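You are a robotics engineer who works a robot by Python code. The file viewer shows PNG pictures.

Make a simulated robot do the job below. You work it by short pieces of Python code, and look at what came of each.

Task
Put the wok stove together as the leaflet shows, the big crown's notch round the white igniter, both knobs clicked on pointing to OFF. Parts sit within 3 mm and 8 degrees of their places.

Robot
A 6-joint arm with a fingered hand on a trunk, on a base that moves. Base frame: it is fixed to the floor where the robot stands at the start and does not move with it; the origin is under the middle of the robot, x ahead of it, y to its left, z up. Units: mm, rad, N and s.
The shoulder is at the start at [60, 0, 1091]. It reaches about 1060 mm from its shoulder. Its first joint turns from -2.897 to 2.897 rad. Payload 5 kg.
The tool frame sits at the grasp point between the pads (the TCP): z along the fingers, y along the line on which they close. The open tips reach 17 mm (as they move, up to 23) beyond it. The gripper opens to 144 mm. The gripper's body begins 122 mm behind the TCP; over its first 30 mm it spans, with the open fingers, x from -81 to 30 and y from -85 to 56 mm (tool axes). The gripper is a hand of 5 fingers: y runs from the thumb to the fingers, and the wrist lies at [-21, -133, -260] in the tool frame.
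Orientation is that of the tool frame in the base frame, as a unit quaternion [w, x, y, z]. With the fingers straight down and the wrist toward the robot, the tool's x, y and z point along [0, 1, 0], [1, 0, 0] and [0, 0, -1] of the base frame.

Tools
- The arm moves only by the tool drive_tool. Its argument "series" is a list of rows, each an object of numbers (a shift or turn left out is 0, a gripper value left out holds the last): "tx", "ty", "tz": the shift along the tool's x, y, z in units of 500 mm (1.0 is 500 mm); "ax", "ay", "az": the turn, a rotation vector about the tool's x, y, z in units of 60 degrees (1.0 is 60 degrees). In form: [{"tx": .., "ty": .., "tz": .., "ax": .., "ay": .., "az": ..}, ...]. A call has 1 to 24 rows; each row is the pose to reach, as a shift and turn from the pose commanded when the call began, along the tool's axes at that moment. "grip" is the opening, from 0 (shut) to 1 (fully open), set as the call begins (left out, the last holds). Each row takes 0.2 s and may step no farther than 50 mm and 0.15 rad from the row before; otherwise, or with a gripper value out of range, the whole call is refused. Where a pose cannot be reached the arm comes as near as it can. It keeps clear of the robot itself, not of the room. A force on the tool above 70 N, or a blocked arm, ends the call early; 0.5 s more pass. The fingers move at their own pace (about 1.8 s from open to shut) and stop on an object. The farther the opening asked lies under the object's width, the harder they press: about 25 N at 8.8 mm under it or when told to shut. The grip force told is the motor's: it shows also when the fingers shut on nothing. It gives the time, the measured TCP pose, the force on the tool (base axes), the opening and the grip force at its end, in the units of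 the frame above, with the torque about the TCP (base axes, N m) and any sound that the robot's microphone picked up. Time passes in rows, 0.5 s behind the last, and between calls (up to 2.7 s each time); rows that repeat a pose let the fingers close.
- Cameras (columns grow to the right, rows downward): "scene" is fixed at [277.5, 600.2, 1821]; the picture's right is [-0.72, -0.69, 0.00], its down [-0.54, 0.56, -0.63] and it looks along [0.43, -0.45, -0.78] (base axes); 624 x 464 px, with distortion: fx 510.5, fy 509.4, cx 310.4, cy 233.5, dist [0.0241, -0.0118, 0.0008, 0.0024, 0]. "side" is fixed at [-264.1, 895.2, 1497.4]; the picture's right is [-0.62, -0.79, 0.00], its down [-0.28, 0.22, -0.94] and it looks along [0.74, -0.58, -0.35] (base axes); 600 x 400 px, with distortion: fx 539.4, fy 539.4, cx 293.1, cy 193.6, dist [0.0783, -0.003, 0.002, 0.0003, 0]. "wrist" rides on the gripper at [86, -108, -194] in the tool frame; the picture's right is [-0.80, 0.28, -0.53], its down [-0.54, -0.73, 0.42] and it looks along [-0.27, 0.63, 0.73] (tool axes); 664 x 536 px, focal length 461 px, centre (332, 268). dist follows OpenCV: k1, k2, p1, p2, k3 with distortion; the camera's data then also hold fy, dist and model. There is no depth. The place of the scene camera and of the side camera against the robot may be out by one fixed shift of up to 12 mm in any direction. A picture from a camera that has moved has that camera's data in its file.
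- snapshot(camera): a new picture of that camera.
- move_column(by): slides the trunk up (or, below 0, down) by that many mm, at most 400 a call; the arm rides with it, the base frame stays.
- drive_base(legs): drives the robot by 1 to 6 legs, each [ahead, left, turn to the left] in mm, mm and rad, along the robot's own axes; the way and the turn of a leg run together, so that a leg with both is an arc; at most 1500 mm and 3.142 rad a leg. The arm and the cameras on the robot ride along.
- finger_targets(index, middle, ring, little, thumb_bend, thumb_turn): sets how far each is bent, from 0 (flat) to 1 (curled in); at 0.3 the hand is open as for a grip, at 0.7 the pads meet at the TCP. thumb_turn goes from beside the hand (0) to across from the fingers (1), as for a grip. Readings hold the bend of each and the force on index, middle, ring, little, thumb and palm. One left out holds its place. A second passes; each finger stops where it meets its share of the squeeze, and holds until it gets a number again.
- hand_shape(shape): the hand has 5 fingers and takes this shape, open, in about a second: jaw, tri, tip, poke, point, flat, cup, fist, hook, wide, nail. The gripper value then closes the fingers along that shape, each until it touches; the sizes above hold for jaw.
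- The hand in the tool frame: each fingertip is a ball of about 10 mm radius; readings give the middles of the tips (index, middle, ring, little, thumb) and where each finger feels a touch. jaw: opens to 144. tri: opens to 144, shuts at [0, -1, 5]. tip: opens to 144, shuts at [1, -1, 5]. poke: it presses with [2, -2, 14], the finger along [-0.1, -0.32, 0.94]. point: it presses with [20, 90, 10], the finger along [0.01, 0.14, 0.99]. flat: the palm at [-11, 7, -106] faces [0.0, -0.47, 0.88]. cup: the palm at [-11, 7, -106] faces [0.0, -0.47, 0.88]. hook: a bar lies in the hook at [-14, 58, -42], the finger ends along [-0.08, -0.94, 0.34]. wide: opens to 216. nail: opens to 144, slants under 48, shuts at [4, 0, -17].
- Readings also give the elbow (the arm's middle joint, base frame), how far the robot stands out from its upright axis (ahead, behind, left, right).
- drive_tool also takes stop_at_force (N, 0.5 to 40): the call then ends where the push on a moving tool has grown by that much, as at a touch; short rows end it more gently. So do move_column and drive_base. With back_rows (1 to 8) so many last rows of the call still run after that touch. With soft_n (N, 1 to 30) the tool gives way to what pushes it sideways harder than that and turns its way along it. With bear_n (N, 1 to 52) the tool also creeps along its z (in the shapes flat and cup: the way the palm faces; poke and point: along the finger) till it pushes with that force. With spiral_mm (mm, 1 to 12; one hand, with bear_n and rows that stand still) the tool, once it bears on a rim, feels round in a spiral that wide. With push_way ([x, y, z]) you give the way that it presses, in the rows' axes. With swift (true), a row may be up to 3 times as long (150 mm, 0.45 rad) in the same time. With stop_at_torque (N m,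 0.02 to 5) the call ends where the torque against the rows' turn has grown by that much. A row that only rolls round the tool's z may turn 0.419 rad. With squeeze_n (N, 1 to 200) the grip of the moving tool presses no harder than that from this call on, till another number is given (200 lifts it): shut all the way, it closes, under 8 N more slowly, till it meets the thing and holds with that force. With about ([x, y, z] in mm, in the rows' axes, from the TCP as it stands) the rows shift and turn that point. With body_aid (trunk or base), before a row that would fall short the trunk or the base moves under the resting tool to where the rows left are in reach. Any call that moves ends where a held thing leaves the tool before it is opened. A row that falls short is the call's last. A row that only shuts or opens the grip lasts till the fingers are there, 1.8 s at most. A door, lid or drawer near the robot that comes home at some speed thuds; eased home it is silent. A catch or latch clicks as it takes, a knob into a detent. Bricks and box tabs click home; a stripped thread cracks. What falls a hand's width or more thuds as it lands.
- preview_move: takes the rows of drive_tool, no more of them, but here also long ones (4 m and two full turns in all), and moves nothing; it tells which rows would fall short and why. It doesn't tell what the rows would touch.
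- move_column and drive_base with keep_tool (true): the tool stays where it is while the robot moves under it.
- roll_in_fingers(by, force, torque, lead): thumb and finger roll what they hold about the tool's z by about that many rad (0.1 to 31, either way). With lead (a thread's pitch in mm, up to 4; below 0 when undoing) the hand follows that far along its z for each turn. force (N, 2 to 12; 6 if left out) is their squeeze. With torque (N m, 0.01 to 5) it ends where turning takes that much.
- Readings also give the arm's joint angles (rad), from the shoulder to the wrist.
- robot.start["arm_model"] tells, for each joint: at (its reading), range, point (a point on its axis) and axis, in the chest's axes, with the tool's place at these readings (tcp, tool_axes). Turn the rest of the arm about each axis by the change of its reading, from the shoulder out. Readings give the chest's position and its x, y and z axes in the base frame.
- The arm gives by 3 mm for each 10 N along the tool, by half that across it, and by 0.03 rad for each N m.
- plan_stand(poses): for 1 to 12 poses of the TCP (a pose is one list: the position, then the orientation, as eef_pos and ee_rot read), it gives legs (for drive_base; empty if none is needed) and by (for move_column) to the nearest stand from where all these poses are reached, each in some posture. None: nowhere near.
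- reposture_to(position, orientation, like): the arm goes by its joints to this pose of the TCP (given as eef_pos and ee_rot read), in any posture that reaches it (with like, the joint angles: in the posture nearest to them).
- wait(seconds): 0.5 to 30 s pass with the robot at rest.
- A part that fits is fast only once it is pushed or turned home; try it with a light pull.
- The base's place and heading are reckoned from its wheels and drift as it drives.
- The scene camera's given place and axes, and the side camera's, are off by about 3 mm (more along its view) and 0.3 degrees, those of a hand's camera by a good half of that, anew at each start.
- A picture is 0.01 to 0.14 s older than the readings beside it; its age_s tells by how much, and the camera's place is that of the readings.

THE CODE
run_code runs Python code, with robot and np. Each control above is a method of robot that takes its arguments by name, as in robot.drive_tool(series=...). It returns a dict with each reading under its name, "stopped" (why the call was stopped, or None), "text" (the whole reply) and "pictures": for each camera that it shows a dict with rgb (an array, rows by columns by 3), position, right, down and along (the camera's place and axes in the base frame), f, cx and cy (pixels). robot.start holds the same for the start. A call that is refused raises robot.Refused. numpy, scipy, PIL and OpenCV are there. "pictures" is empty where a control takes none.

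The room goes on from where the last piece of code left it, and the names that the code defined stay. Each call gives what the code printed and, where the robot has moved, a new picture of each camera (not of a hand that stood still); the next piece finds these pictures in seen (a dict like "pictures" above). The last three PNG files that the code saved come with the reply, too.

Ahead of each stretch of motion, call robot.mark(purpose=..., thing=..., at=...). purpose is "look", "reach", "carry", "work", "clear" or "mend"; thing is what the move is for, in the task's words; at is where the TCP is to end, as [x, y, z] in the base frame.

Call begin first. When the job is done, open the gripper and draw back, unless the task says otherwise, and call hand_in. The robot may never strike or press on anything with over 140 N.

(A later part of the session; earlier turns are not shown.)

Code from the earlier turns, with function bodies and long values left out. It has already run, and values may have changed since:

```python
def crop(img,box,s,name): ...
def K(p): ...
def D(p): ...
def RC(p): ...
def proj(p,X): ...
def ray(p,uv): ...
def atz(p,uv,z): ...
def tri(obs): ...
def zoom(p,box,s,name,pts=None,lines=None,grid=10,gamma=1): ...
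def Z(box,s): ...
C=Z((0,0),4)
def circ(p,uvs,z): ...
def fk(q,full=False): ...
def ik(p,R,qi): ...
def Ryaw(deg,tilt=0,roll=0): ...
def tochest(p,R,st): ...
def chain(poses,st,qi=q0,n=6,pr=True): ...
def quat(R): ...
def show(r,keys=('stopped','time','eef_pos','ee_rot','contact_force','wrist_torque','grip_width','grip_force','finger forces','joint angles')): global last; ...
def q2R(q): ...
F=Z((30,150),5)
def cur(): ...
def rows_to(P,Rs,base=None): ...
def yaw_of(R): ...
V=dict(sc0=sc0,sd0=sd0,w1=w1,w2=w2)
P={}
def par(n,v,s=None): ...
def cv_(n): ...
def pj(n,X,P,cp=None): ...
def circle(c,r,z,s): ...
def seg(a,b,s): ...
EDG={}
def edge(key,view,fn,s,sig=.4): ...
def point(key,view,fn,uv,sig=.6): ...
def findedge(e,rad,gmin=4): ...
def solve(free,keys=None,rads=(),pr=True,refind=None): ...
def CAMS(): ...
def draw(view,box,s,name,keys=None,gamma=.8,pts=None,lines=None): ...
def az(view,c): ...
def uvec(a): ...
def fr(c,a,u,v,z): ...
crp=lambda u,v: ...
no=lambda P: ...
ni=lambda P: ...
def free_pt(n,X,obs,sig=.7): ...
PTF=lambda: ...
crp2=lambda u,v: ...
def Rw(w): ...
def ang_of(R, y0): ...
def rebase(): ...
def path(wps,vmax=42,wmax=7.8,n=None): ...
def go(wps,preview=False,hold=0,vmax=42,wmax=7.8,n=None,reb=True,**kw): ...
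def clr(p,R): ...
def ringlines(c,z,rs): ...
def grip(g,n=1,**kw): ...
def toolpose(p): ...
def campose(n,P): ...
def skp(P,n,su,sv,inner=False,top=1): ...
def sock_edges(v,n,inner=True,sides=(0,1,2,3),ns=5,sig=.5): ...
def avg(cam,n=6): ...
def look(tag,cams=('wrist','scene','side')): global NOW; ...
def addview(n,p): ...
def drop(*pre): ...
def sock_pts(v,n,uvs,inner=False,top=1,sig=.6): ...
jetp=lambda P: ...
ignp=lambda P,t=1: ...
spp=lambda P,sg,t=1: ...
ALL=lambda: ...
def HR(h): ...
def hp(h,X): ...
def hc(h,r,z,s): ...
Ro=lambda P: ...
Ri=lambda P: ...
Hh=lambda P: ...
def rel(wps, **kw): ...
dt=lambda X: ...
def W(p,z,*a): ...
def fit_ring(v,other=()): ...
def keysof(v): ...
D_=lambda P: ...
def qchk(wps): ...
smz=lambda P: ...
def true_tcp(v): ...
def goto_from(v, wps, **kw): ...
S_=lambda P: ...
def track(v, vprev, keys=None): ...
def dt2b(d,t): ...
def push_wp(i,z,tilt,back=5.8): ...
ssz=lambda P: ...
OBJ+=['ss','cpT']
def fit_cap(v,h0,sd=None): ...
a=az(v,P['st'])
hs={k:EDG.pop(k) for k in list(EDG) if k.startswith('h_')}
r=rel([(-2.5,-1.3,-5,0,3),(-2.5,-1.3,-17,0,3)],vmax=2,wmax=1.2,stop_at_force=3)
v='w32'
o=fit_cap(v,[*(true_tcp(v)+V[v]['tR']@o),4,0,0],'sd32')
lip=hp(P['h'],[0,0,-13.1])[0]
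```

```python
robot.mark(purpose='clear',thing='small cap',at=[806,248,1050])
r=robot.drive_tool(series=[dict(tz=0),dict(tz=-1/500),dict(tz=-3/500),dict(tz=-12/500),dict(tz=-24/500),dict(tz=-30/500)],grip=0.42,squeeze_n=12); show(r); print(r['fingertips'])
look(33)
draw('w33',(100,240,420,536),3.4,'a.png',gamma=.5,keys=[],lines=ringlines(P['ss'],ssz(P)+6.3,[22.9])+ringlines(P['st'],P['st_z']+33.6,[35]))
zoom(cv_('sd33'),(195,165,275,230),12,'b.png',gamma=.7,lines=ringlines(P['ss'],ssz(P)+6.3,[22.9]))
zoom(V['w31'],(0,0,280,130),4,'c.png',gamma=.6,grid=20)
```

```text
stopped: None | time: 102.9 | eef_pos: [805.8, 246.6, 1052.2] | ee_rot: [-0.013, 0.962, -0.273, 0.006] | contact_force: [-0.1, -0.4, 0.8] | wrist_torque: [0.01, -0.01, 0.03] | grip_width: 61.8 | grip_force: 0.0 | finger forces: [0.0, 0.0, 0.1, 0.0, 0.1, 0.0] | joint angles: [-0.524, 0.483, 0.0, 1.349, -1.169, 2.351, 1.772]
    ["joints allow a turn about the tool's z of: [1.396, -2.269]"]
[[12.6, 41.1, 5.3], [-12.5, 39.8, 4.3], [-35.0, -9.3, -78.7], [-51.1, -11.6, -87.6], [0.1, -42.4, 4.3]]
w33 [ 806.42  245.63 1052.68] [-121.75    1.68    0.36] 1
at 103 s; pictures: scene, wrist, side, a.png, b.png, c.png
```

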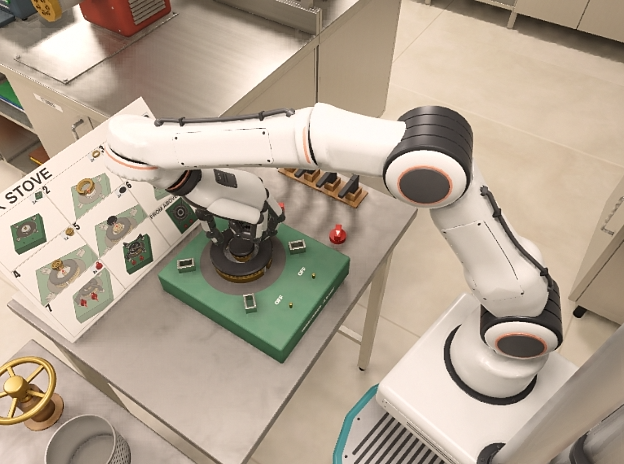

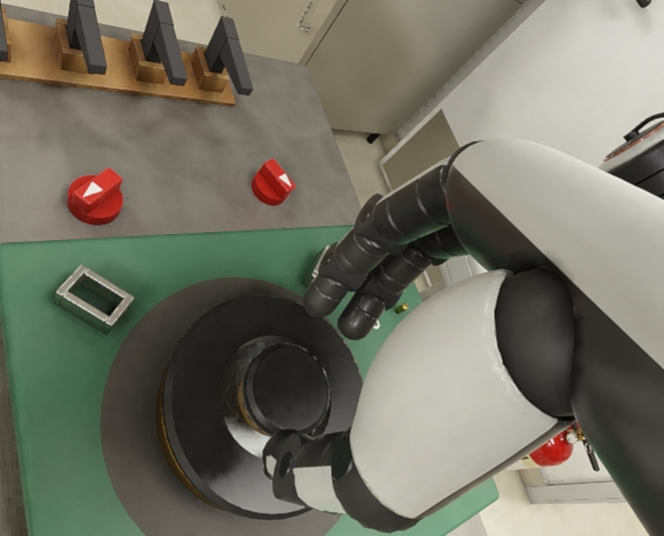

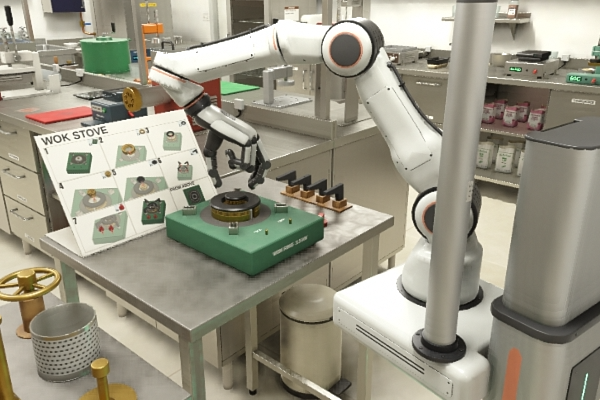

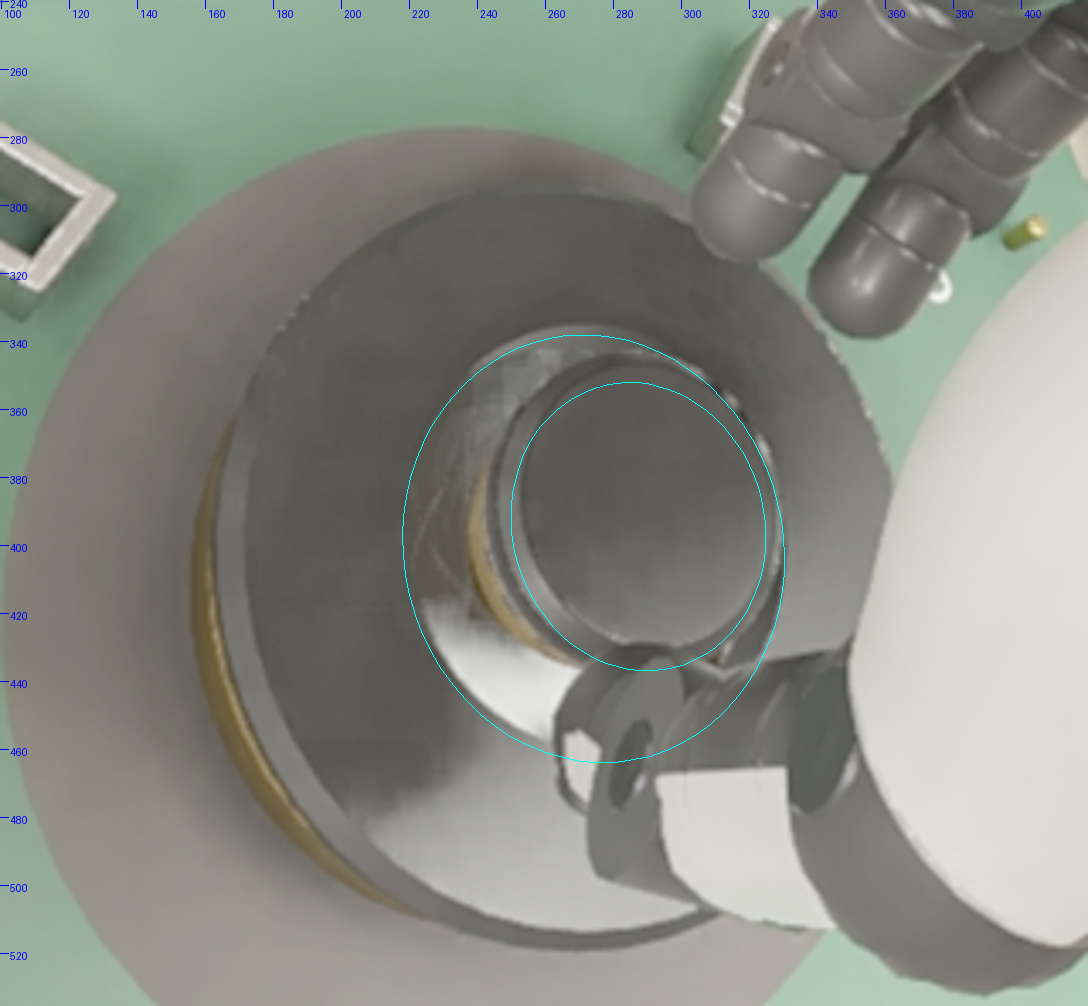

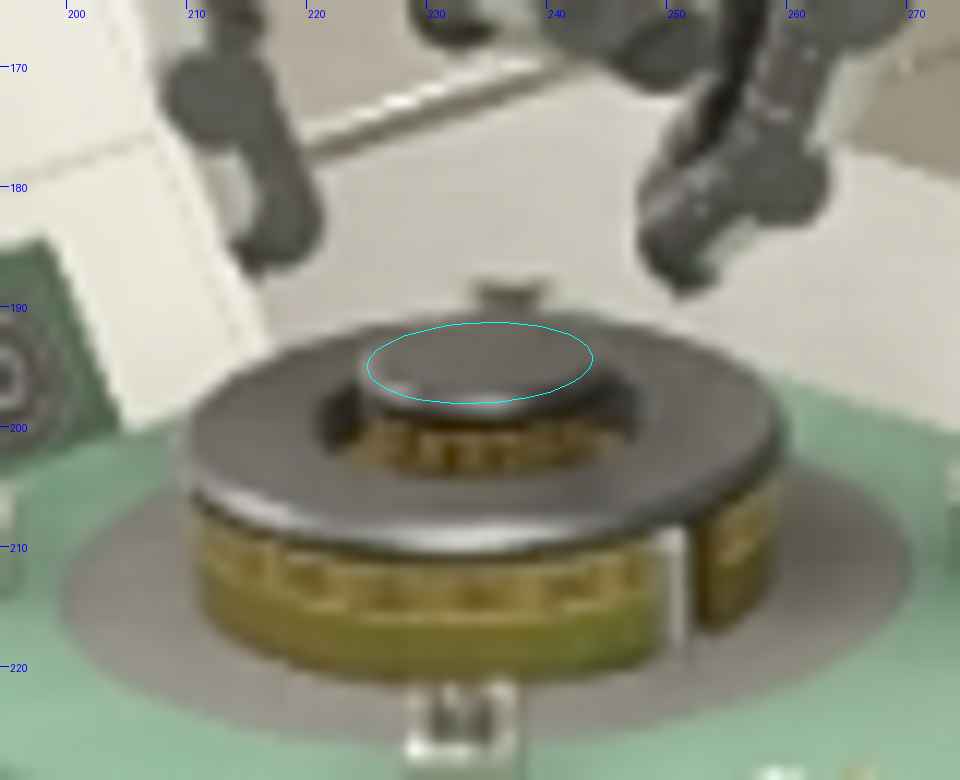

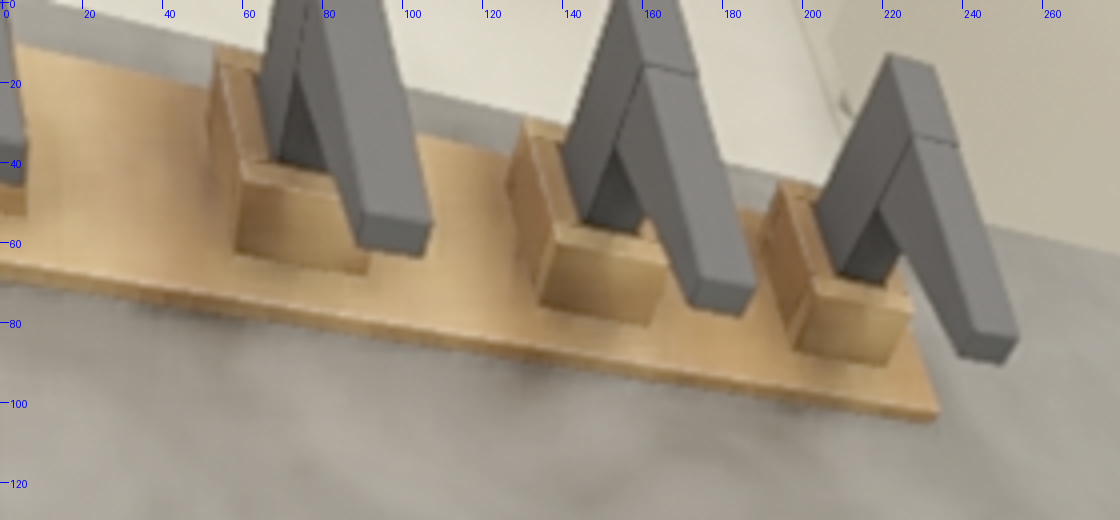

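```python
def stove_view(v,dish,socks,init=None):
    if init is not None: P[v+'_t'][:]=init
    edge('st_dish'+v,v,lambda P,s:circle(P['st'],P['dish'][0],P['st_z'],s),dish)
    solve([v+'_t',v+'_r'],keys=['st_dish'+v],rads=(5,3,1.5),pr=False)
    for n in socks: sock_edges(v,n,inner=False,ns=4,sig=.6)
    solve([v+'_t',v+'_r'],keys=keysof(v),rads=(1.5,1.2)); print(v,'true',true_tcp(v),P[v+'_t'])
v='w33'; stove_view(v,np.arange(-85,60,5),['BR'])
drop('h_'); par('h',[*P['ss'][:2]+[-1,-1],ssz(P)[0]+6.5,0,0,0],[20,20,20,6,6,.01]); y=-122
edge('h_top',v,lambda P,s:hc(P['h'],P['cpT'][0],0,s),y+np.r_[20:165:8,195:340:8])
edge('h_near',v,lambda P,s:hc(P['h'],P['cpD'][0],P['cpD'][2]-P['cpT'][1],s),y+np.arange(70,150,8))
sd='sd33';b=az(sd,P['h'])
edge('h_nsd',sd,lambda P,s:hc(P['h'],P['cpD'][0],P['cpD'][2]-P['cpT'][1],s),b+np.arange(-50,51,12),.5)
solve(['h'],keys=['h_'],rads=(4,2,1.2)); print('height over crown',P['h'][2]-ssz(P),'offset',P['h'][:2]-P['ss'][:2])
draw(v,(210,320,350,460),7,'a.png',gamma=.5)
zoom(cv_('sd33'),(218,185,252,207),28,'b.png',gamma=.7);zoom(cv_('sc33'),(215,220,265,270),16,'c.png',gamma=.5)
```

```text
{}
w33 true [ 806.87  247.07 1052.39] [ 0.45  1.44 -0.29]
h [ 804.21  246.84 1015.56    2.95    2.94   -0.  ] +- [0.2  0.1  0.4  0.6  0.43 0.01]
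{}
height over crown [4.66] offset [-2.35 -1.78]
at 103 s; pictures: a.png, b.png, c.png
```

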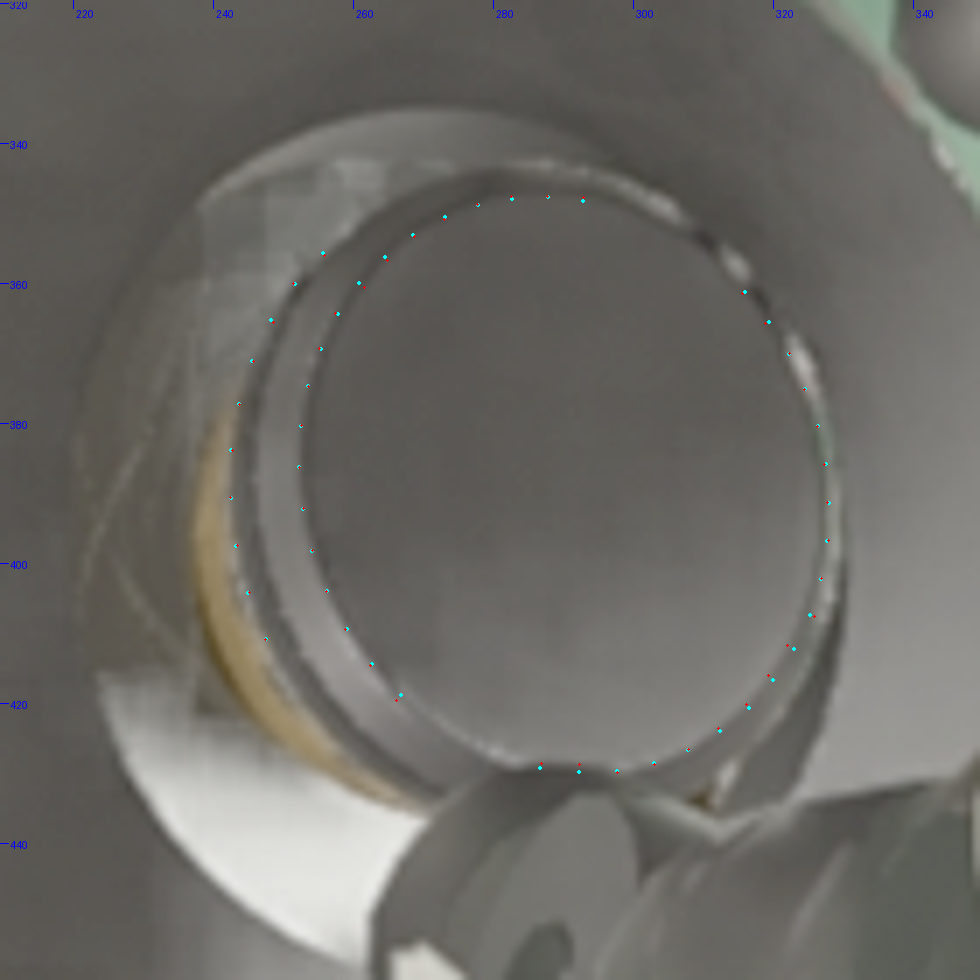

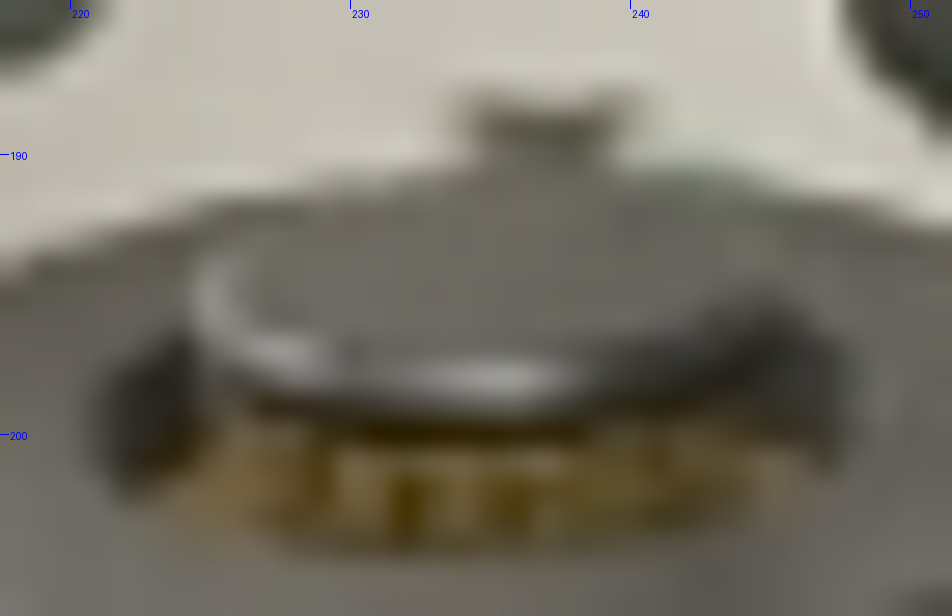

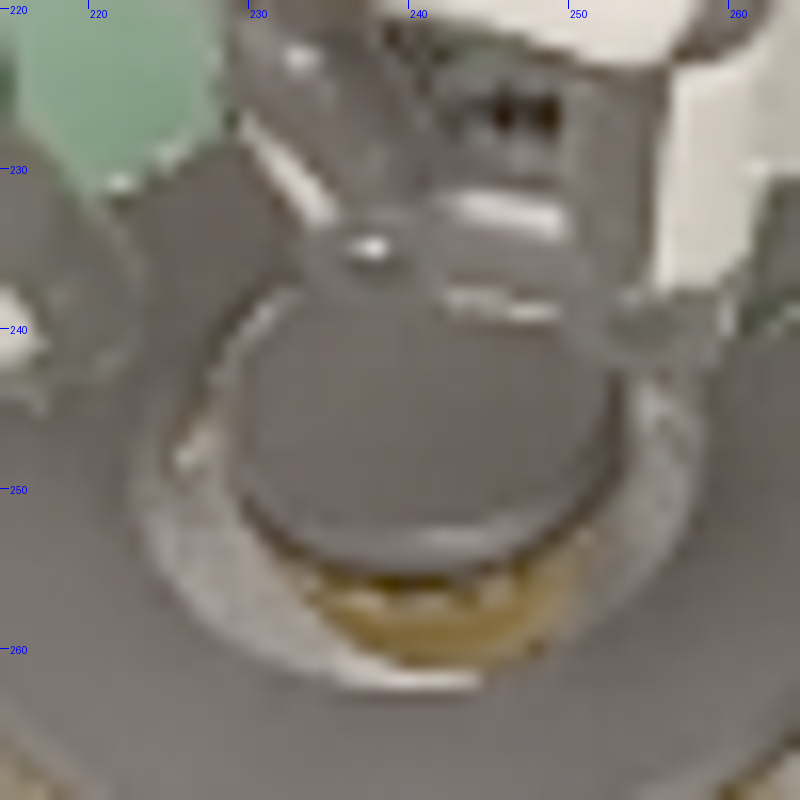

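```python
drop('h_')
par('suD',[11,5.5,57,65,9,6,18],[3,2,8,10,6,3,5])  # post half length, half thickness, top height, tip u, tip drop, tip thickness, root thickness
for i,xy in enumerate([(803,-90),(863,-80),(922,-70),(981,-60)]): par(f'su{i+1}',[*xy,100])
def sul(P,n,v):
    pw,th,Hs,L,dr,tt,rt=P['suD']
    return np.array(dict(back=(-pw,v*th,0),seam=(pw,v*th,0),tip=(L,v*th,-dr),tipb=(L,v*th,-dr-tt),root=(pw,v*th,-rt))[n])
def sup(P,i,n,v):
    s=P[f'su{i}']; l=sul(P,n,v); return fr(s,s[2],l[0],l[1],P['tz']+P['suD'][2]+l[2])
ORD=[('back',-1),('back',1),('seam',-1),('seam',1),('tip',-1),('tip',1),('tipb',1),('root',1)]
obs={1:[F(*q) for q in[(598,724),(571,783),(454,680),(427,736),(118,558),(84,615),(84,637),(412,779)]],
2:[F(*q) for q in[(711,455),(689,503),(585,403),(562,449),(281,283),(251,331),(251,356),(545,503)]],
3:[F(*q) for q in[(812,221),(792,262),(696,168),(676,207),(415,50),(391,92),(391,117),(652,268)]],
4:[C(*q) for q in[(834,618),(821,644),(749,578),(735,603),(546,482),(528,510),(528,530),(720,652)]]}
def su_pt(i,n,vv,view,uv,sig=.6): point(f'su{i}_{n}{vv}{view}',view,lambda P:sup(P,i,n,vv),uv,sig)
for i,L in obs.items():
    for (n,vv),uv in zip(ORD,L): su_pt(i,n,vv,'w1',uv)
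for i,n,vv,q in[(1,'back',-1,(891,54)),(1,'back',1,(934,66)),(1,'seam',-1,(914,134)),(1,'seam',1,(958,145)),(1,'tip',1,(1019,338)),(1,'tipb',-1,(958,355)),(1,'tipb',1,(1003,366)),(1,'root',-1,(878,208)),
 (2,'seam',-1,(643,63)),(2,'seam',1,(697,73)),(2,'tip',-1,(690,277)),(2,'tip',1,(756,286)),(2,'tipb',-1,(689,305)),(2,'tipb',1,(742,317)),(2,'root',-1,(615,148)),
 (3,'tip',-1,(360,210)),(3,'tip',1,(432,221)),(3,'tipb',-1,(357,247)),(3,'tipb',1,(424,257))]: su_pt(i,n,vv,'w31',C(*q))
SU=['suD','su1','su2','su3','su4']
solve(SU,keys=['su'])
def wire(pt):
    L=[]
    for vv in(-1,1): L.append(np.array([pt(n,vv) for n in('back','seam','tip','tipb','root','seam')]))
    for n in('back','seam','tip','tipb'): L.append(np.array([pt(n,-1),pt(n,1)]))
    return L
WL=sum([wire(lambda n,vv:sup(P,i,n,vv)) for i in(1,2,3,4)],[])
zoom(cv_('sc0'),(265,135,375,215),9,'a.png',lines=WL,gamma=.7);zoom(cv_('sd0'),(270,162,360,220),11,'b.png',lines=WL,gamma=.7);zoom(cv_('w7'),(0,20,180,160),6,'c.png',lines=WL,gamma=.6)
```

```text
suD [11.89  5.5  70.86 65.22  3.96  8.2  21.59] +- [0.13 0.1  0.26 0.2  0.36 0.33 0.48]
su1 [794.04 -88.07 100.05] +- [0.24 0.21 0.31]
su2 [853.6  -77.05 100.82] +- [0.26 0.21 0.33]
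su3 [913.83 -66.18 102.17] +- [0.4  0.22 0.39]
su4 [972.35 -55.39 101.02] +- [0.49 0.25 0.6 ]
{'su1_back-1w1': 1.54, 'su1_back1w1': 0.81, 'su1_tipb1w1': 1.08, 'su1_root1w1': 1.37, 'su2_tip-1w1': 0.91, 'su2_tipb1w1': 1.34, 'su2_root1w1': 1.63, 'su3_tipb1w1': 1.22, 'su4_tipb1w1': 0.9, 'su4_root1w1': 1.18, 'su1_back-1w31': 1.09, 'su1_back1w31': 0.87, 'su2_seam-1w31': 1.0, 'su2_tip-1w31': 1.69, 'su2_root-1w31': 0.87}
at 103 s; pictures: a.png, b.png, c.png
```

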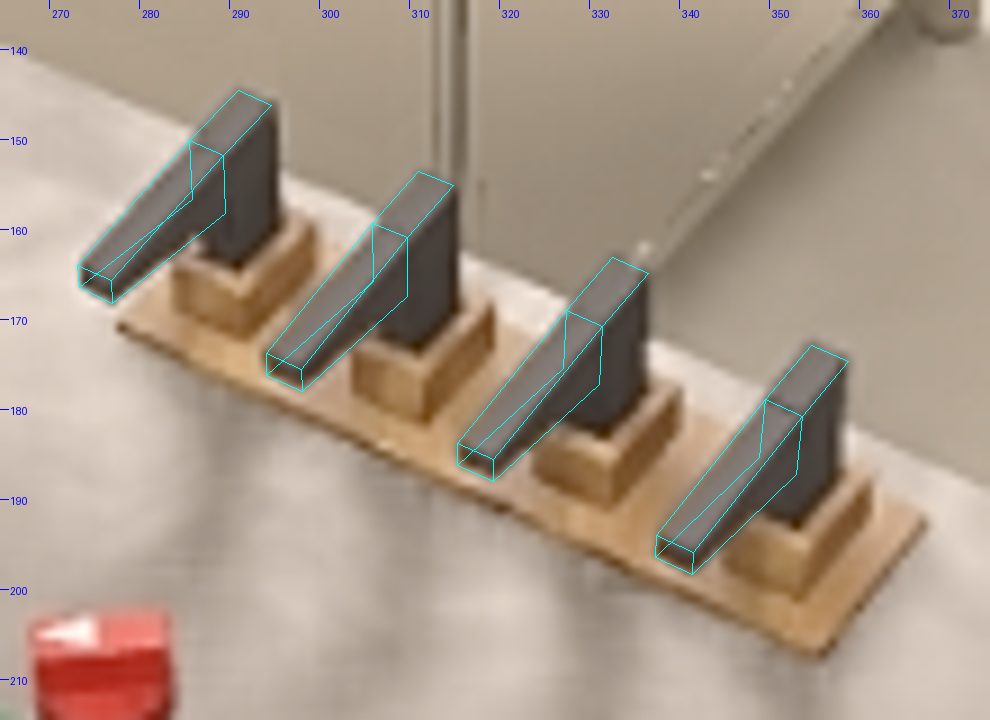

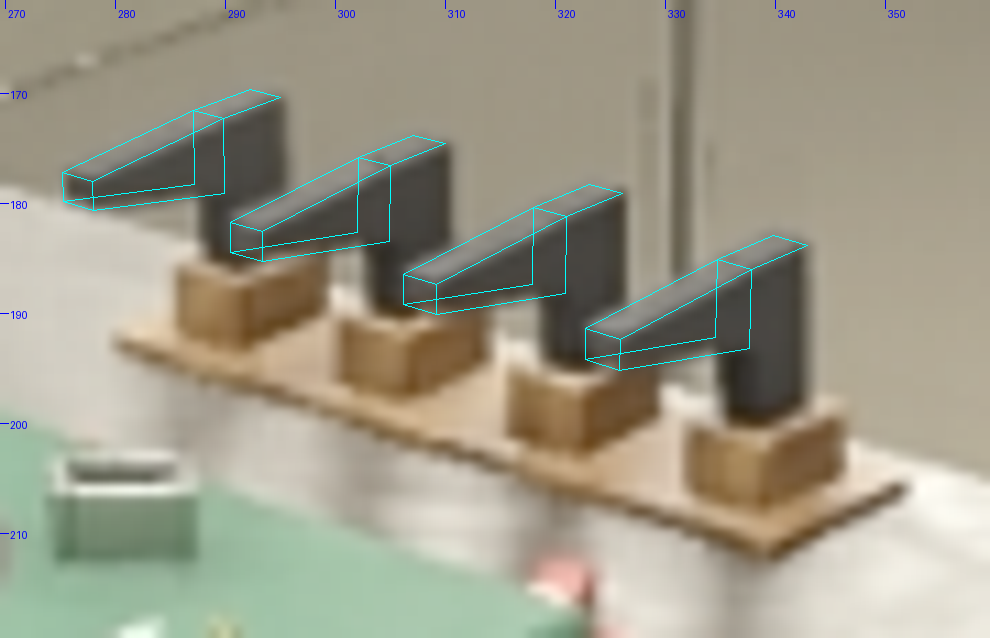

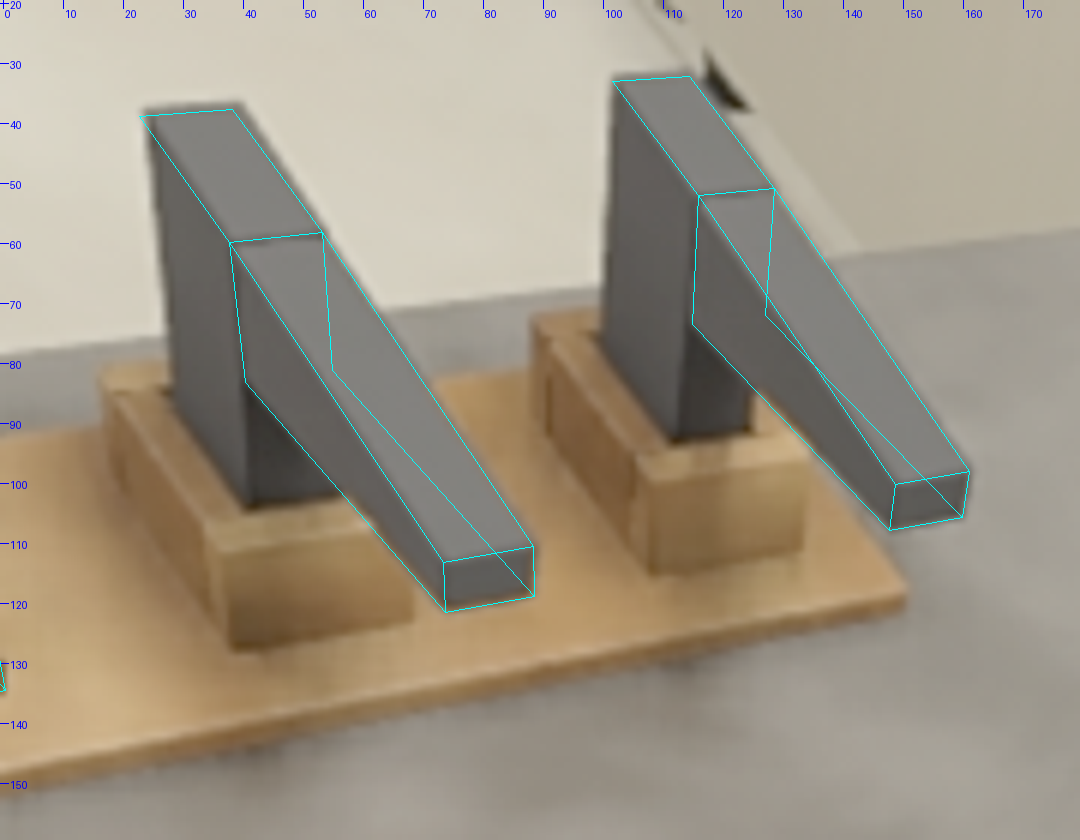

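```python
def su_tcp(i,du=11.5): s=P[f'su{i}']; return fr(s,s[2],du,0,0)
c=su_tcp(1); y1=P['su1'][2]-270
wps=[(803,150,1056,-138),(795,-20,1035,-163),W(c,1000,y1)]
Q=go(wps+[W(c,967,y1),W(c,995,y1),(800,0,1060,-140),(850,200,1095,-70),(862,330,1090,-34.5),(863,332,1035,-34.5)],preview=True); qchk(wps+[W(c,967,y1)])
robot.mark(purpose='reach',thing='pan support 1',at=[*c[:2],967])
r=go(wps,grip=0.2); print(r['fingertips'])
look(34)
WL=sum([wire(lambda n,vv:sup(P,i,n,vv)) for i in(1,2,3,4)],[])
zoom(cv_('w34'),(0,200,460,536),2.4,'a.png',lines=WL,gamma=.6,grid=20)
```

```text
30 rows; every row is in reach
fingertips at the last pose, as now bent (base frame): [[903.0, 318.0, 1030.0], [889.0, 299.0, 1030.0], [834.0, 308.0, 1114.0], [824.0, 296.0, 1123.0], [828.0, 355.0, 1032.0]]
max step 0.09 min q5 2.14 max err 0.0 end [ 0.16  0.54  0.    1.49 -0.94  2.14  2.1 ]
stopped: None | time: 106.0 | eef_pos: [790.0, -77.0, 1000.8] | ee_rot: [-0.002, 0.766, -0.643, -0.003] | contact_force: [0.9, 0.3, 0.3] | wrist_torque: [0.05, -0.04, 0.0] | grip_width: 30.9 | grip_force: 0.1 | finger forces: [0.1, 0.0, 0.1, 0.0, 0.0, 0.1] | joint angles: [0.161, 0.499, 0.0, 1.468, -1.0, 2.243, 2.019]
    ["joints allow a turn about the tool's z of: [1.222, -2.443]"]
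   err [-2.04 -0.25  0.8 ] [ 0.4   0.12 -0.08]
[[12.3, 23.7, 5.0], [-12.1, 25.1, 5.1], [-35.0, -9.3, -78.7], [-52.6, -12.2, -88.5], [-0.5, -25.3, 3.8]]
w34 [790.45 -76.31 999.71] [-170.08    0.03   -0.44] 1
at 106 s; pictures: scene, wrist, side, a.png
```

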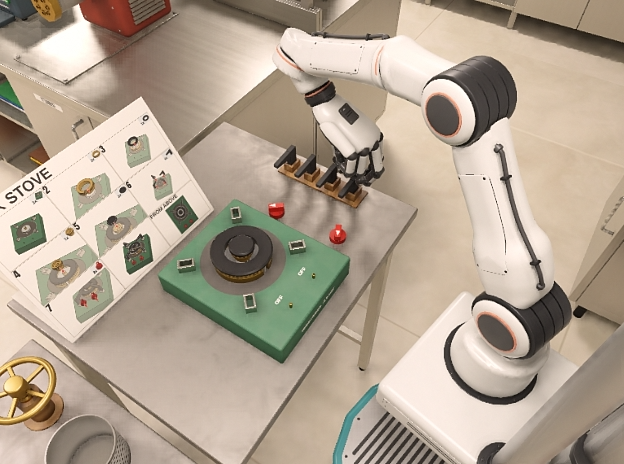

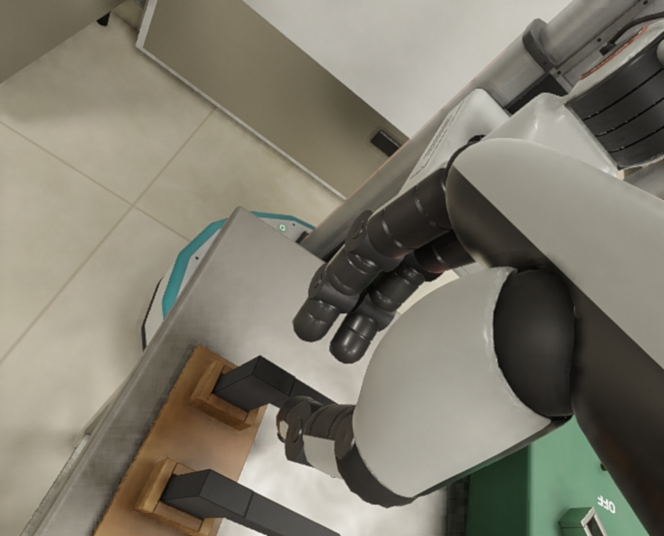

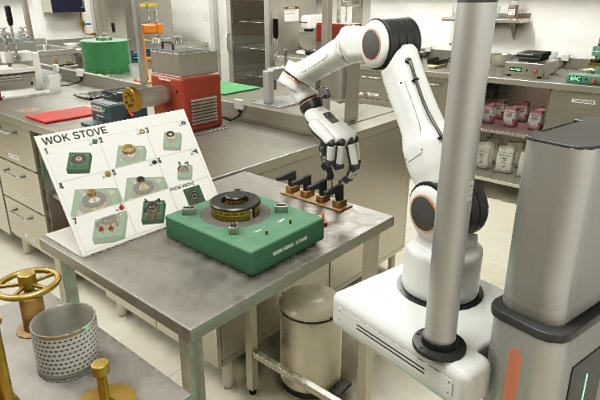

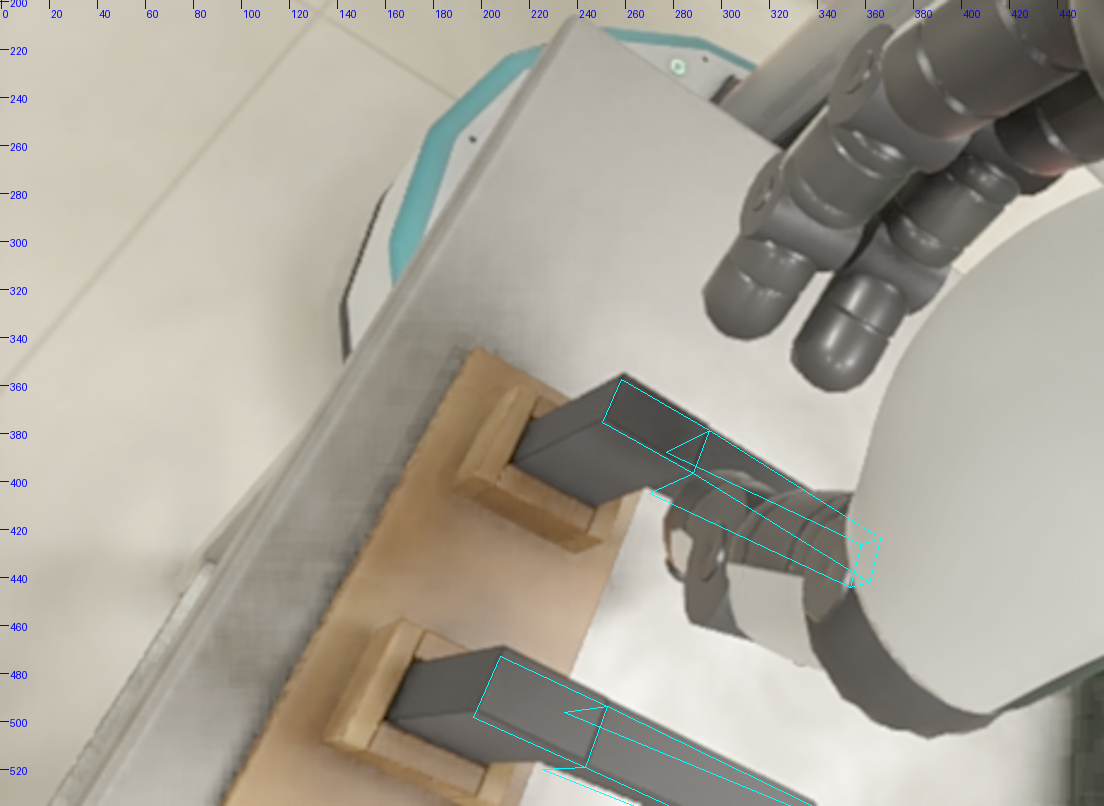

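```python
# burner check
par('k_rg',P['st']);par('k_cr',P['st']);par('k_cp',[*P['st'],46.6])
for v in('sc34','sd34'):
    b=az(v,P['st'])
    edge('k_rgfar'+v,v,lambda P,s:circle(P['k_rg'],60,P['st_z']+33.6,s),b+180+np.r_[-80:-20:8,25:81:8])
    edge('k_rgnear'+v,v,lambda P,s:circle(P['k_rg'],62.8,P['st_z']+26.85,s),b+np.r_[-85:20:8,60:86:8])
    edge('k_crbot'+v,v,lambda P,s:circle(P['k_cr'],Ro(P),P['st_z'],s),b+np.r_[-70:20:6,55:75:6])
    edge('k_cpnear'+v,v,lambda P,s:circle(P['k_cp'],26.4,P['st_z']+P['k_cp'][2]-6.3,s),b+np.arange(-80,81,12))
    if v=='sc34': edge('k_cpfar'+v,v,lambda P,s:circle(P['k_cp'],24,P['st_z']+P['k_cp'][2],s),b+180+np.arange(-80,81,12))
solve(['k_rg','k_cr','k_cp'],keys=['k_'],rads=(1.2,1)); print([P[k][:2]-P['st'] for k in('k_cr','k_rg','k_cp')])
draw('sc34',(200,215,285,295),12,'a.png',gamma=.6); drop('k_')
a24=Z((0,200),2.4); v='w34'
for i,n,vv,q in[(1,'back',1,(625,373)),(1,'back',-1,(603,419)),(1,'seam',1,(709,425)),(1,'seam',-1,(694,470)),(1,'root',-1,(647,489)),(2,'back',1,(503,646)),(2,'back',-1,(476,709)),(2,'seam',1,(608,699)),(2,'seam',-1,(585,762))]: su_pt(i,n,vv,v,a24(*q),.7)
solve(SU+[v+'_t',v+'_r','w1_t','w1_r'],keys=['su']); print(true_tcp(v))
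zoom(cv_('w34'),(180,320,360,536),5,'b.png',lines=sum([wire(lambda n,vv:sup(P,i,n,vv)) for i in(1,2)],[]),gamma=.5,grid=20)
```

```text
k_rg [808.11 248.04] +- [0.25 0.21]
k_cr [807.24 248.35] +- [0.29 0.23]
k_cp [806.47 247.38  47.61] +- [0.47 0.35 0.51]
{'k_rgfarsc34': 0.62, 'k_rgnearsd34': 0.53, 'k_cpnearsd34': 0.71}
[array([ 0.14, -0.18]), array([ 1.01, -0.5 ]), array([-0.63, -1.16])]
suD [11.76  5.62 70.54 64.91  4.08  8.02 21.71] +- [0.09 0.07 0.5  0.22 0.35 0.32 0.39]
su1 [793.43 -87.87 100.07] +- [0.32 0.68 0.26]
su2 [852.76 -76.95 100.36] +- [0.27 0.67 0.26]
su3 [912.45 -66.09 101.21] +- [0.49 0.7  0.42]
su4 [970.68 -55.05 100.85] +- [0.63 0.73 0.6 ]
{'su1_back-1w1': 0.94, 'su1_root1w1': 0.83, 'su2_root1w1': 1.19, 'su4_tipb1w1': 0.82, 'su4_root1w1': 1.21, 'su2_tip-1w31': 1.64}
[790.79 -75.65 999.42]
at 106 s; pictures: a.png, b.png
```

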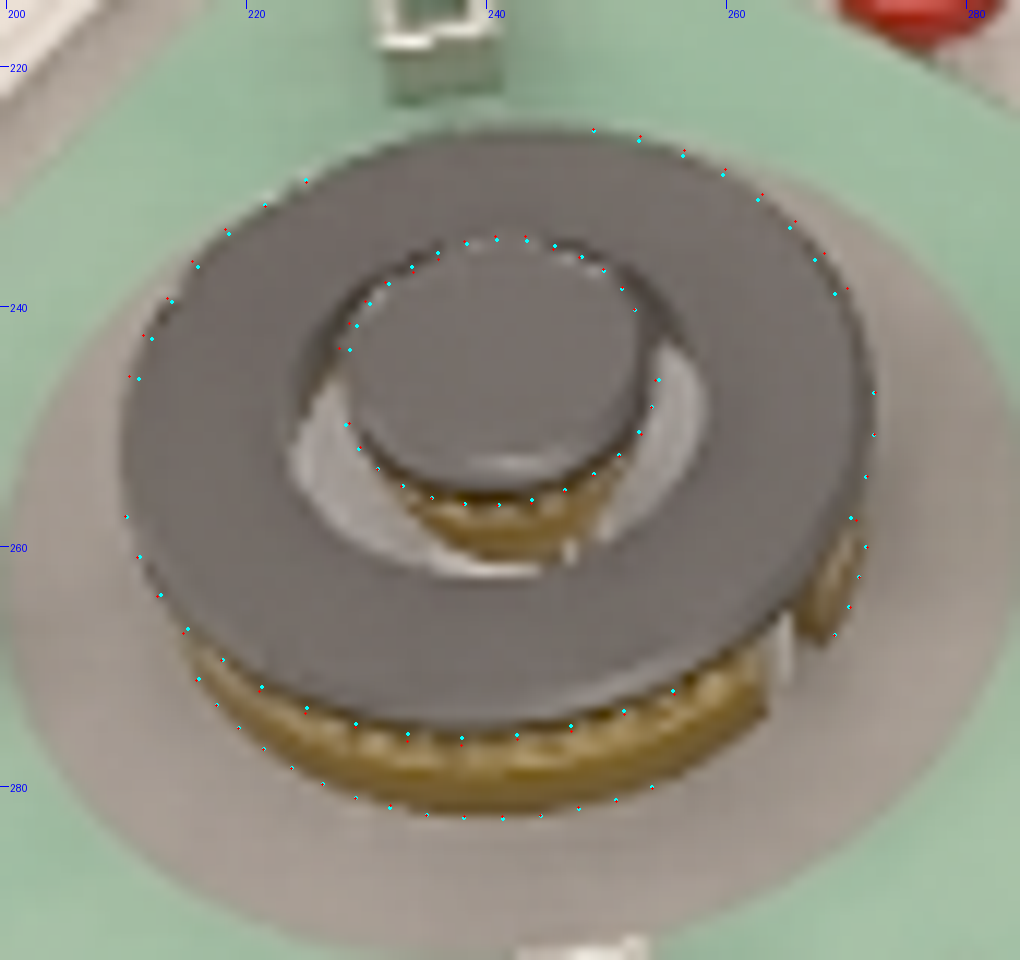

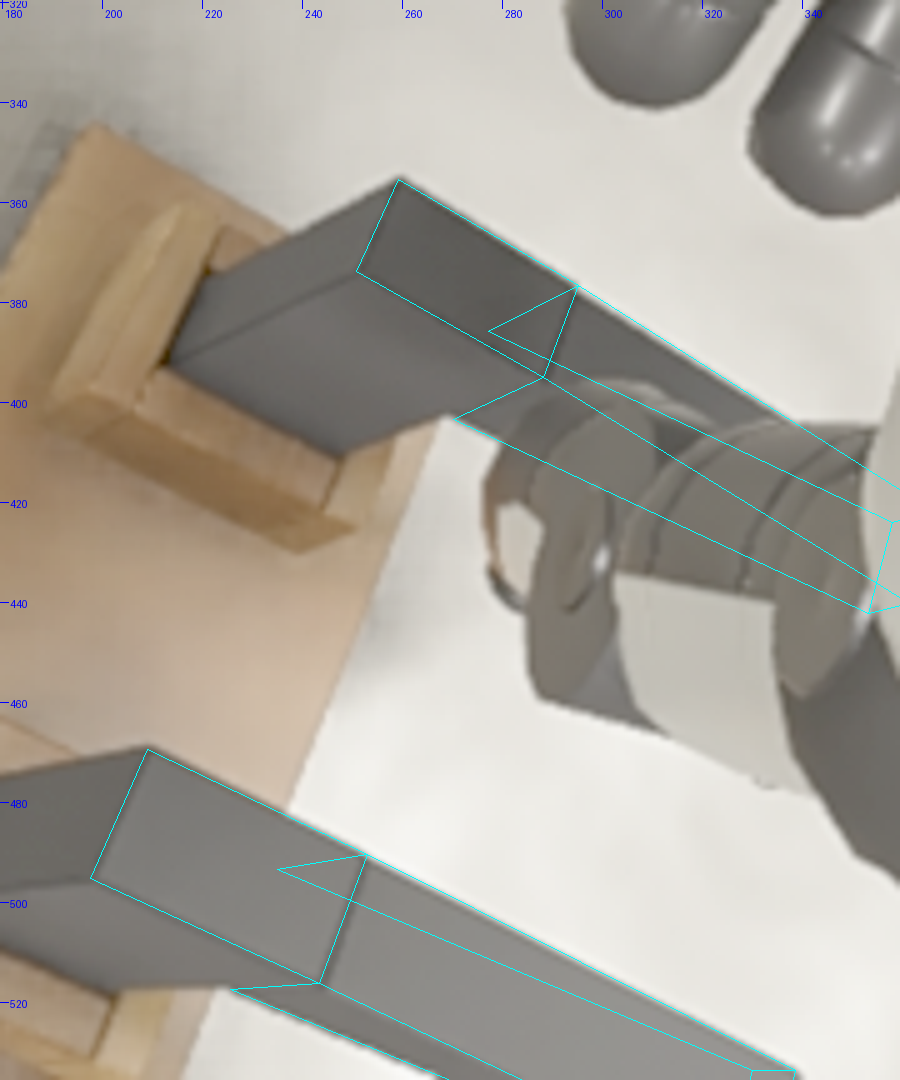

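```python
print(su_tcp(1), P['su1'], P['suD'], true_tcp('w34'))
```

```text
[791.42 -76.54   0.  ] [793.43 -87.87 100.07] [11.76  5.62 70.54 64.91  4.08  8.02 21.71] [790.79 -75.65 999.42]
at 106 s; pictures: none, as the robot has not moved
```

```python
L=[]
for i in (1,2): L+=wire(lambda n,vv:sup(P,i,n,vv))
im=zoom(cv_('w34'),(0,0,664,536),1.6,'a.png',lines=L,grid=50)
im=zoom(cv_('sc34'),(0,0,624,464),1.8,'b.png',grid=50) if 'sc34' in V else None
print([v for v in V])
```

```text
['sc0', 'sd0', 'w1', 'w2', 'w3', 'sc3', 'sd3', 'w4', 'sc4', 'w5', 'w6', 'w7', 'sc7', 'sd7', 'w8', 'sc8', 'sd8', 'w9', 'sc9', 'sd9', 'w10', 'sc10', 'sd10', 'w11', 'w12', 'sc12', 'sd12', 'w13', 'sc13', 'sd13', 'w14', 'sc14', 'sd14', 'w15', 'w16', 'sd16', 'w17', 'sc17', 'sd17', 'w18', 'sc18', 'sd18', 'w19', 'sc19', 'sd19', 'w20', 'w21', 'w22', 'sc22', 'sd22', 'w23', 'sc23', 'sd23', 'w24', 'sc24', 'sd24', 'w25', 'sc25', 'sd25', 'w26', 'sc26', 'sd26', 'w27', 'sc27', 'sd27', 'w28', 'sc28', 'sd28', 'w29', 'sc29', 'sd29', 'w30', 'sc30', 'sd30', 'w31', 'sc31', 'sd31', 'w32', 'sc32', 'sd32', 'w33', 'sc33', 'sd33', 'w34', 'sc34', 'sd34']
at 106 s; pictures: a.png, b.png
```

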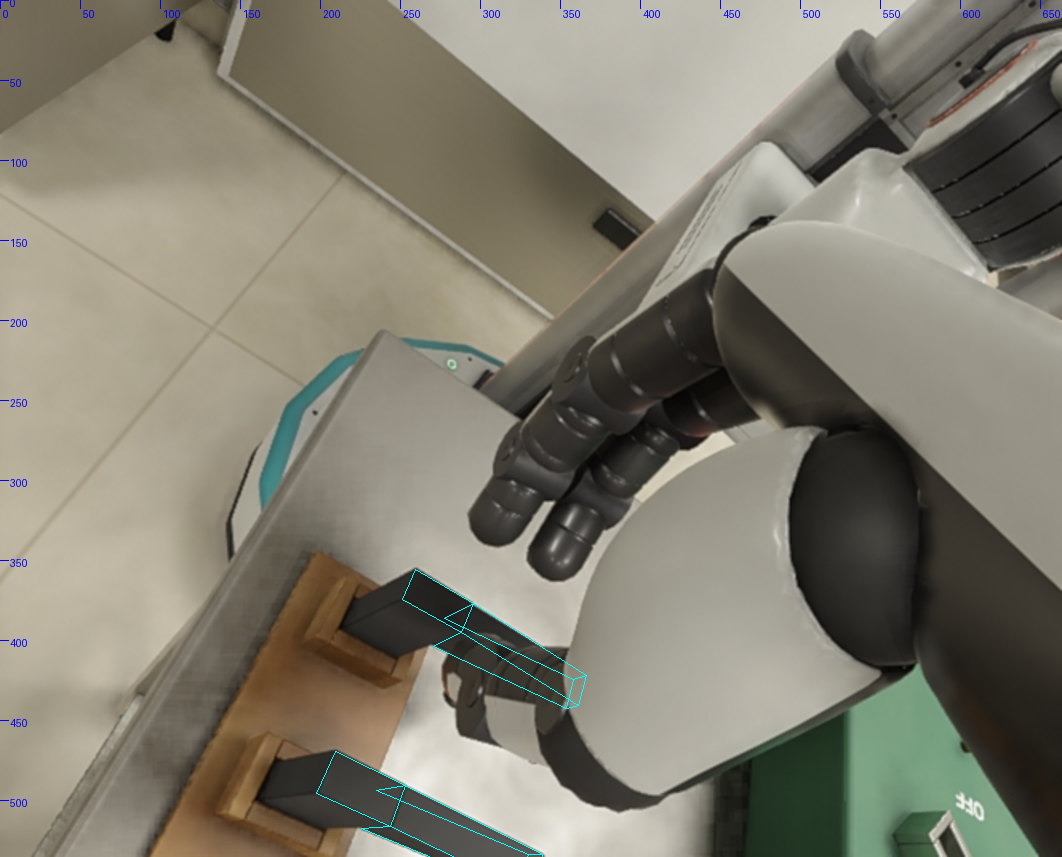

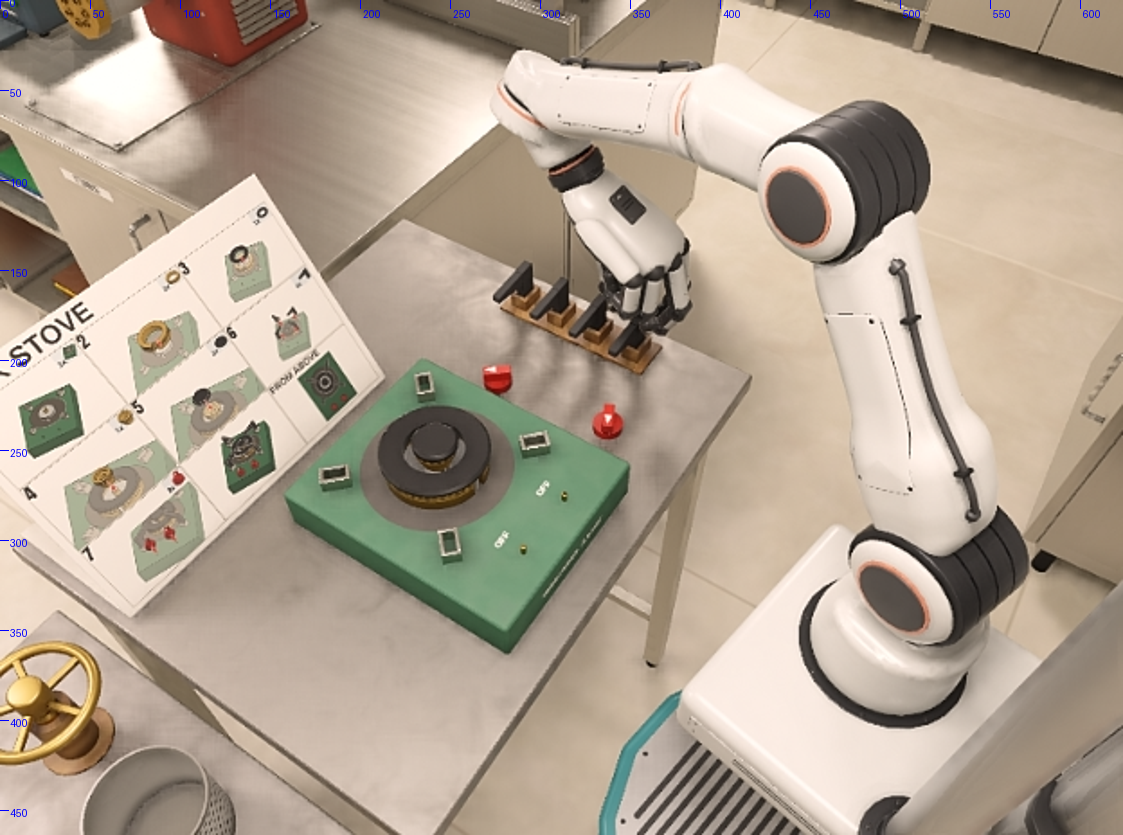

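```python
t=su_tcp(1)
robot.mark(purpose='reach',thing='pan support 1',at=[float(t[0]),float(t[1]),967.])
r=goto_from('w34',[W(t,967,P['su1'][2]-270)],vmax=12,grip=0.16,stop_at_force=8)
look(35)
print(r['text'])
L=[]
for i in (1,2): L+=wire(lambda n,vv:sup(P,i,n,vv))
P['w35_t'][:]=P['w34_t']; P['w35_r'][:]=P['w34_r']
im=zoom(cv_('w35'),(160,240,460,536),3.2,'a.png',lines=L,grid=20,gamma=.7)
```

```text
stopped: stopped in row 5: the held thing left the tool; the commanded pose is now the measured one | time: 108.3 | eef_pos: [789.9, -78.2, 966.4] | ee_rot: [-0.002, 0.766, -0.643, 0.001] | contact_force: [-0.1, 0.0, 0.3] | wrist_torque: [-0.01, -0.01, -0.02] | grip_width: 22.7 | grip_force: 0.0 | finger forces: [0.0, 0.1, 0.1, 0.0, 0.1, 0.0] | joint angles: [0.161, 0.529, 0.0, 1.506, -0.932, 2.128, 2.107]
    ["joints allow a turn about the tool's z of: [1.222, -2.443]", 'stopped in row 5: the held thing left the tool; the commanded pose is now the measured one']
w35 [791.56 -78.07 966.39] [-169.99    0.14   -0.04] 1
time: 108.3
eef_pos: [789.9, -78.2, 966.4]
ee_rot: [-0.002, 0.766, -0.643, 0.001]
contact_force: [-0.1, 0.0, 0.3]
wrist_torque: [-0.01, -0.01, -0.02]
grip_width: 22.7
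grip_force: 0.0
shape: tri
bend: [0.64, 0.64, 0.95, 0.96, 0.64, 1.0]
finger forces: [0.0, 0.1, 0.1, 0.0, 0.1, 0.0]
fingertips: [[13.1, 21.0, 6.1], [-11.8, 21.4, 5.6], [-36.3, -9.6, -77.5], [-50.7, -12.1, -87.9], [-0.2, -23.0, 4.4]]
joint angles: [0.161, 0.529, 0.0, 1.506, -0.932, 2.128, 2.107]
elbow: [534.4, 25.7, 1376.4]
joints allow a turn about the tool's z of: [1.222, -2.443]
trunk travel left (down, up): [-500.0, 90.0]
robot x, y, heading: [267.0, 62.3, -0.005]
stands out: [717.0, 319.0, 319.0, 319.0]
chest position: [267.7, 61.7, 1090.5]
chest axes: [[1.0, -0.0003, -0.0012], [0.0003, 1.0, -0.0001], [0.0012, 0.0001, 1.0]]
stopped in row 5: the held thing left the tool; the commanded pose is now the measured one
at 108 s; pictures: scene, wrist, side, a.png
```

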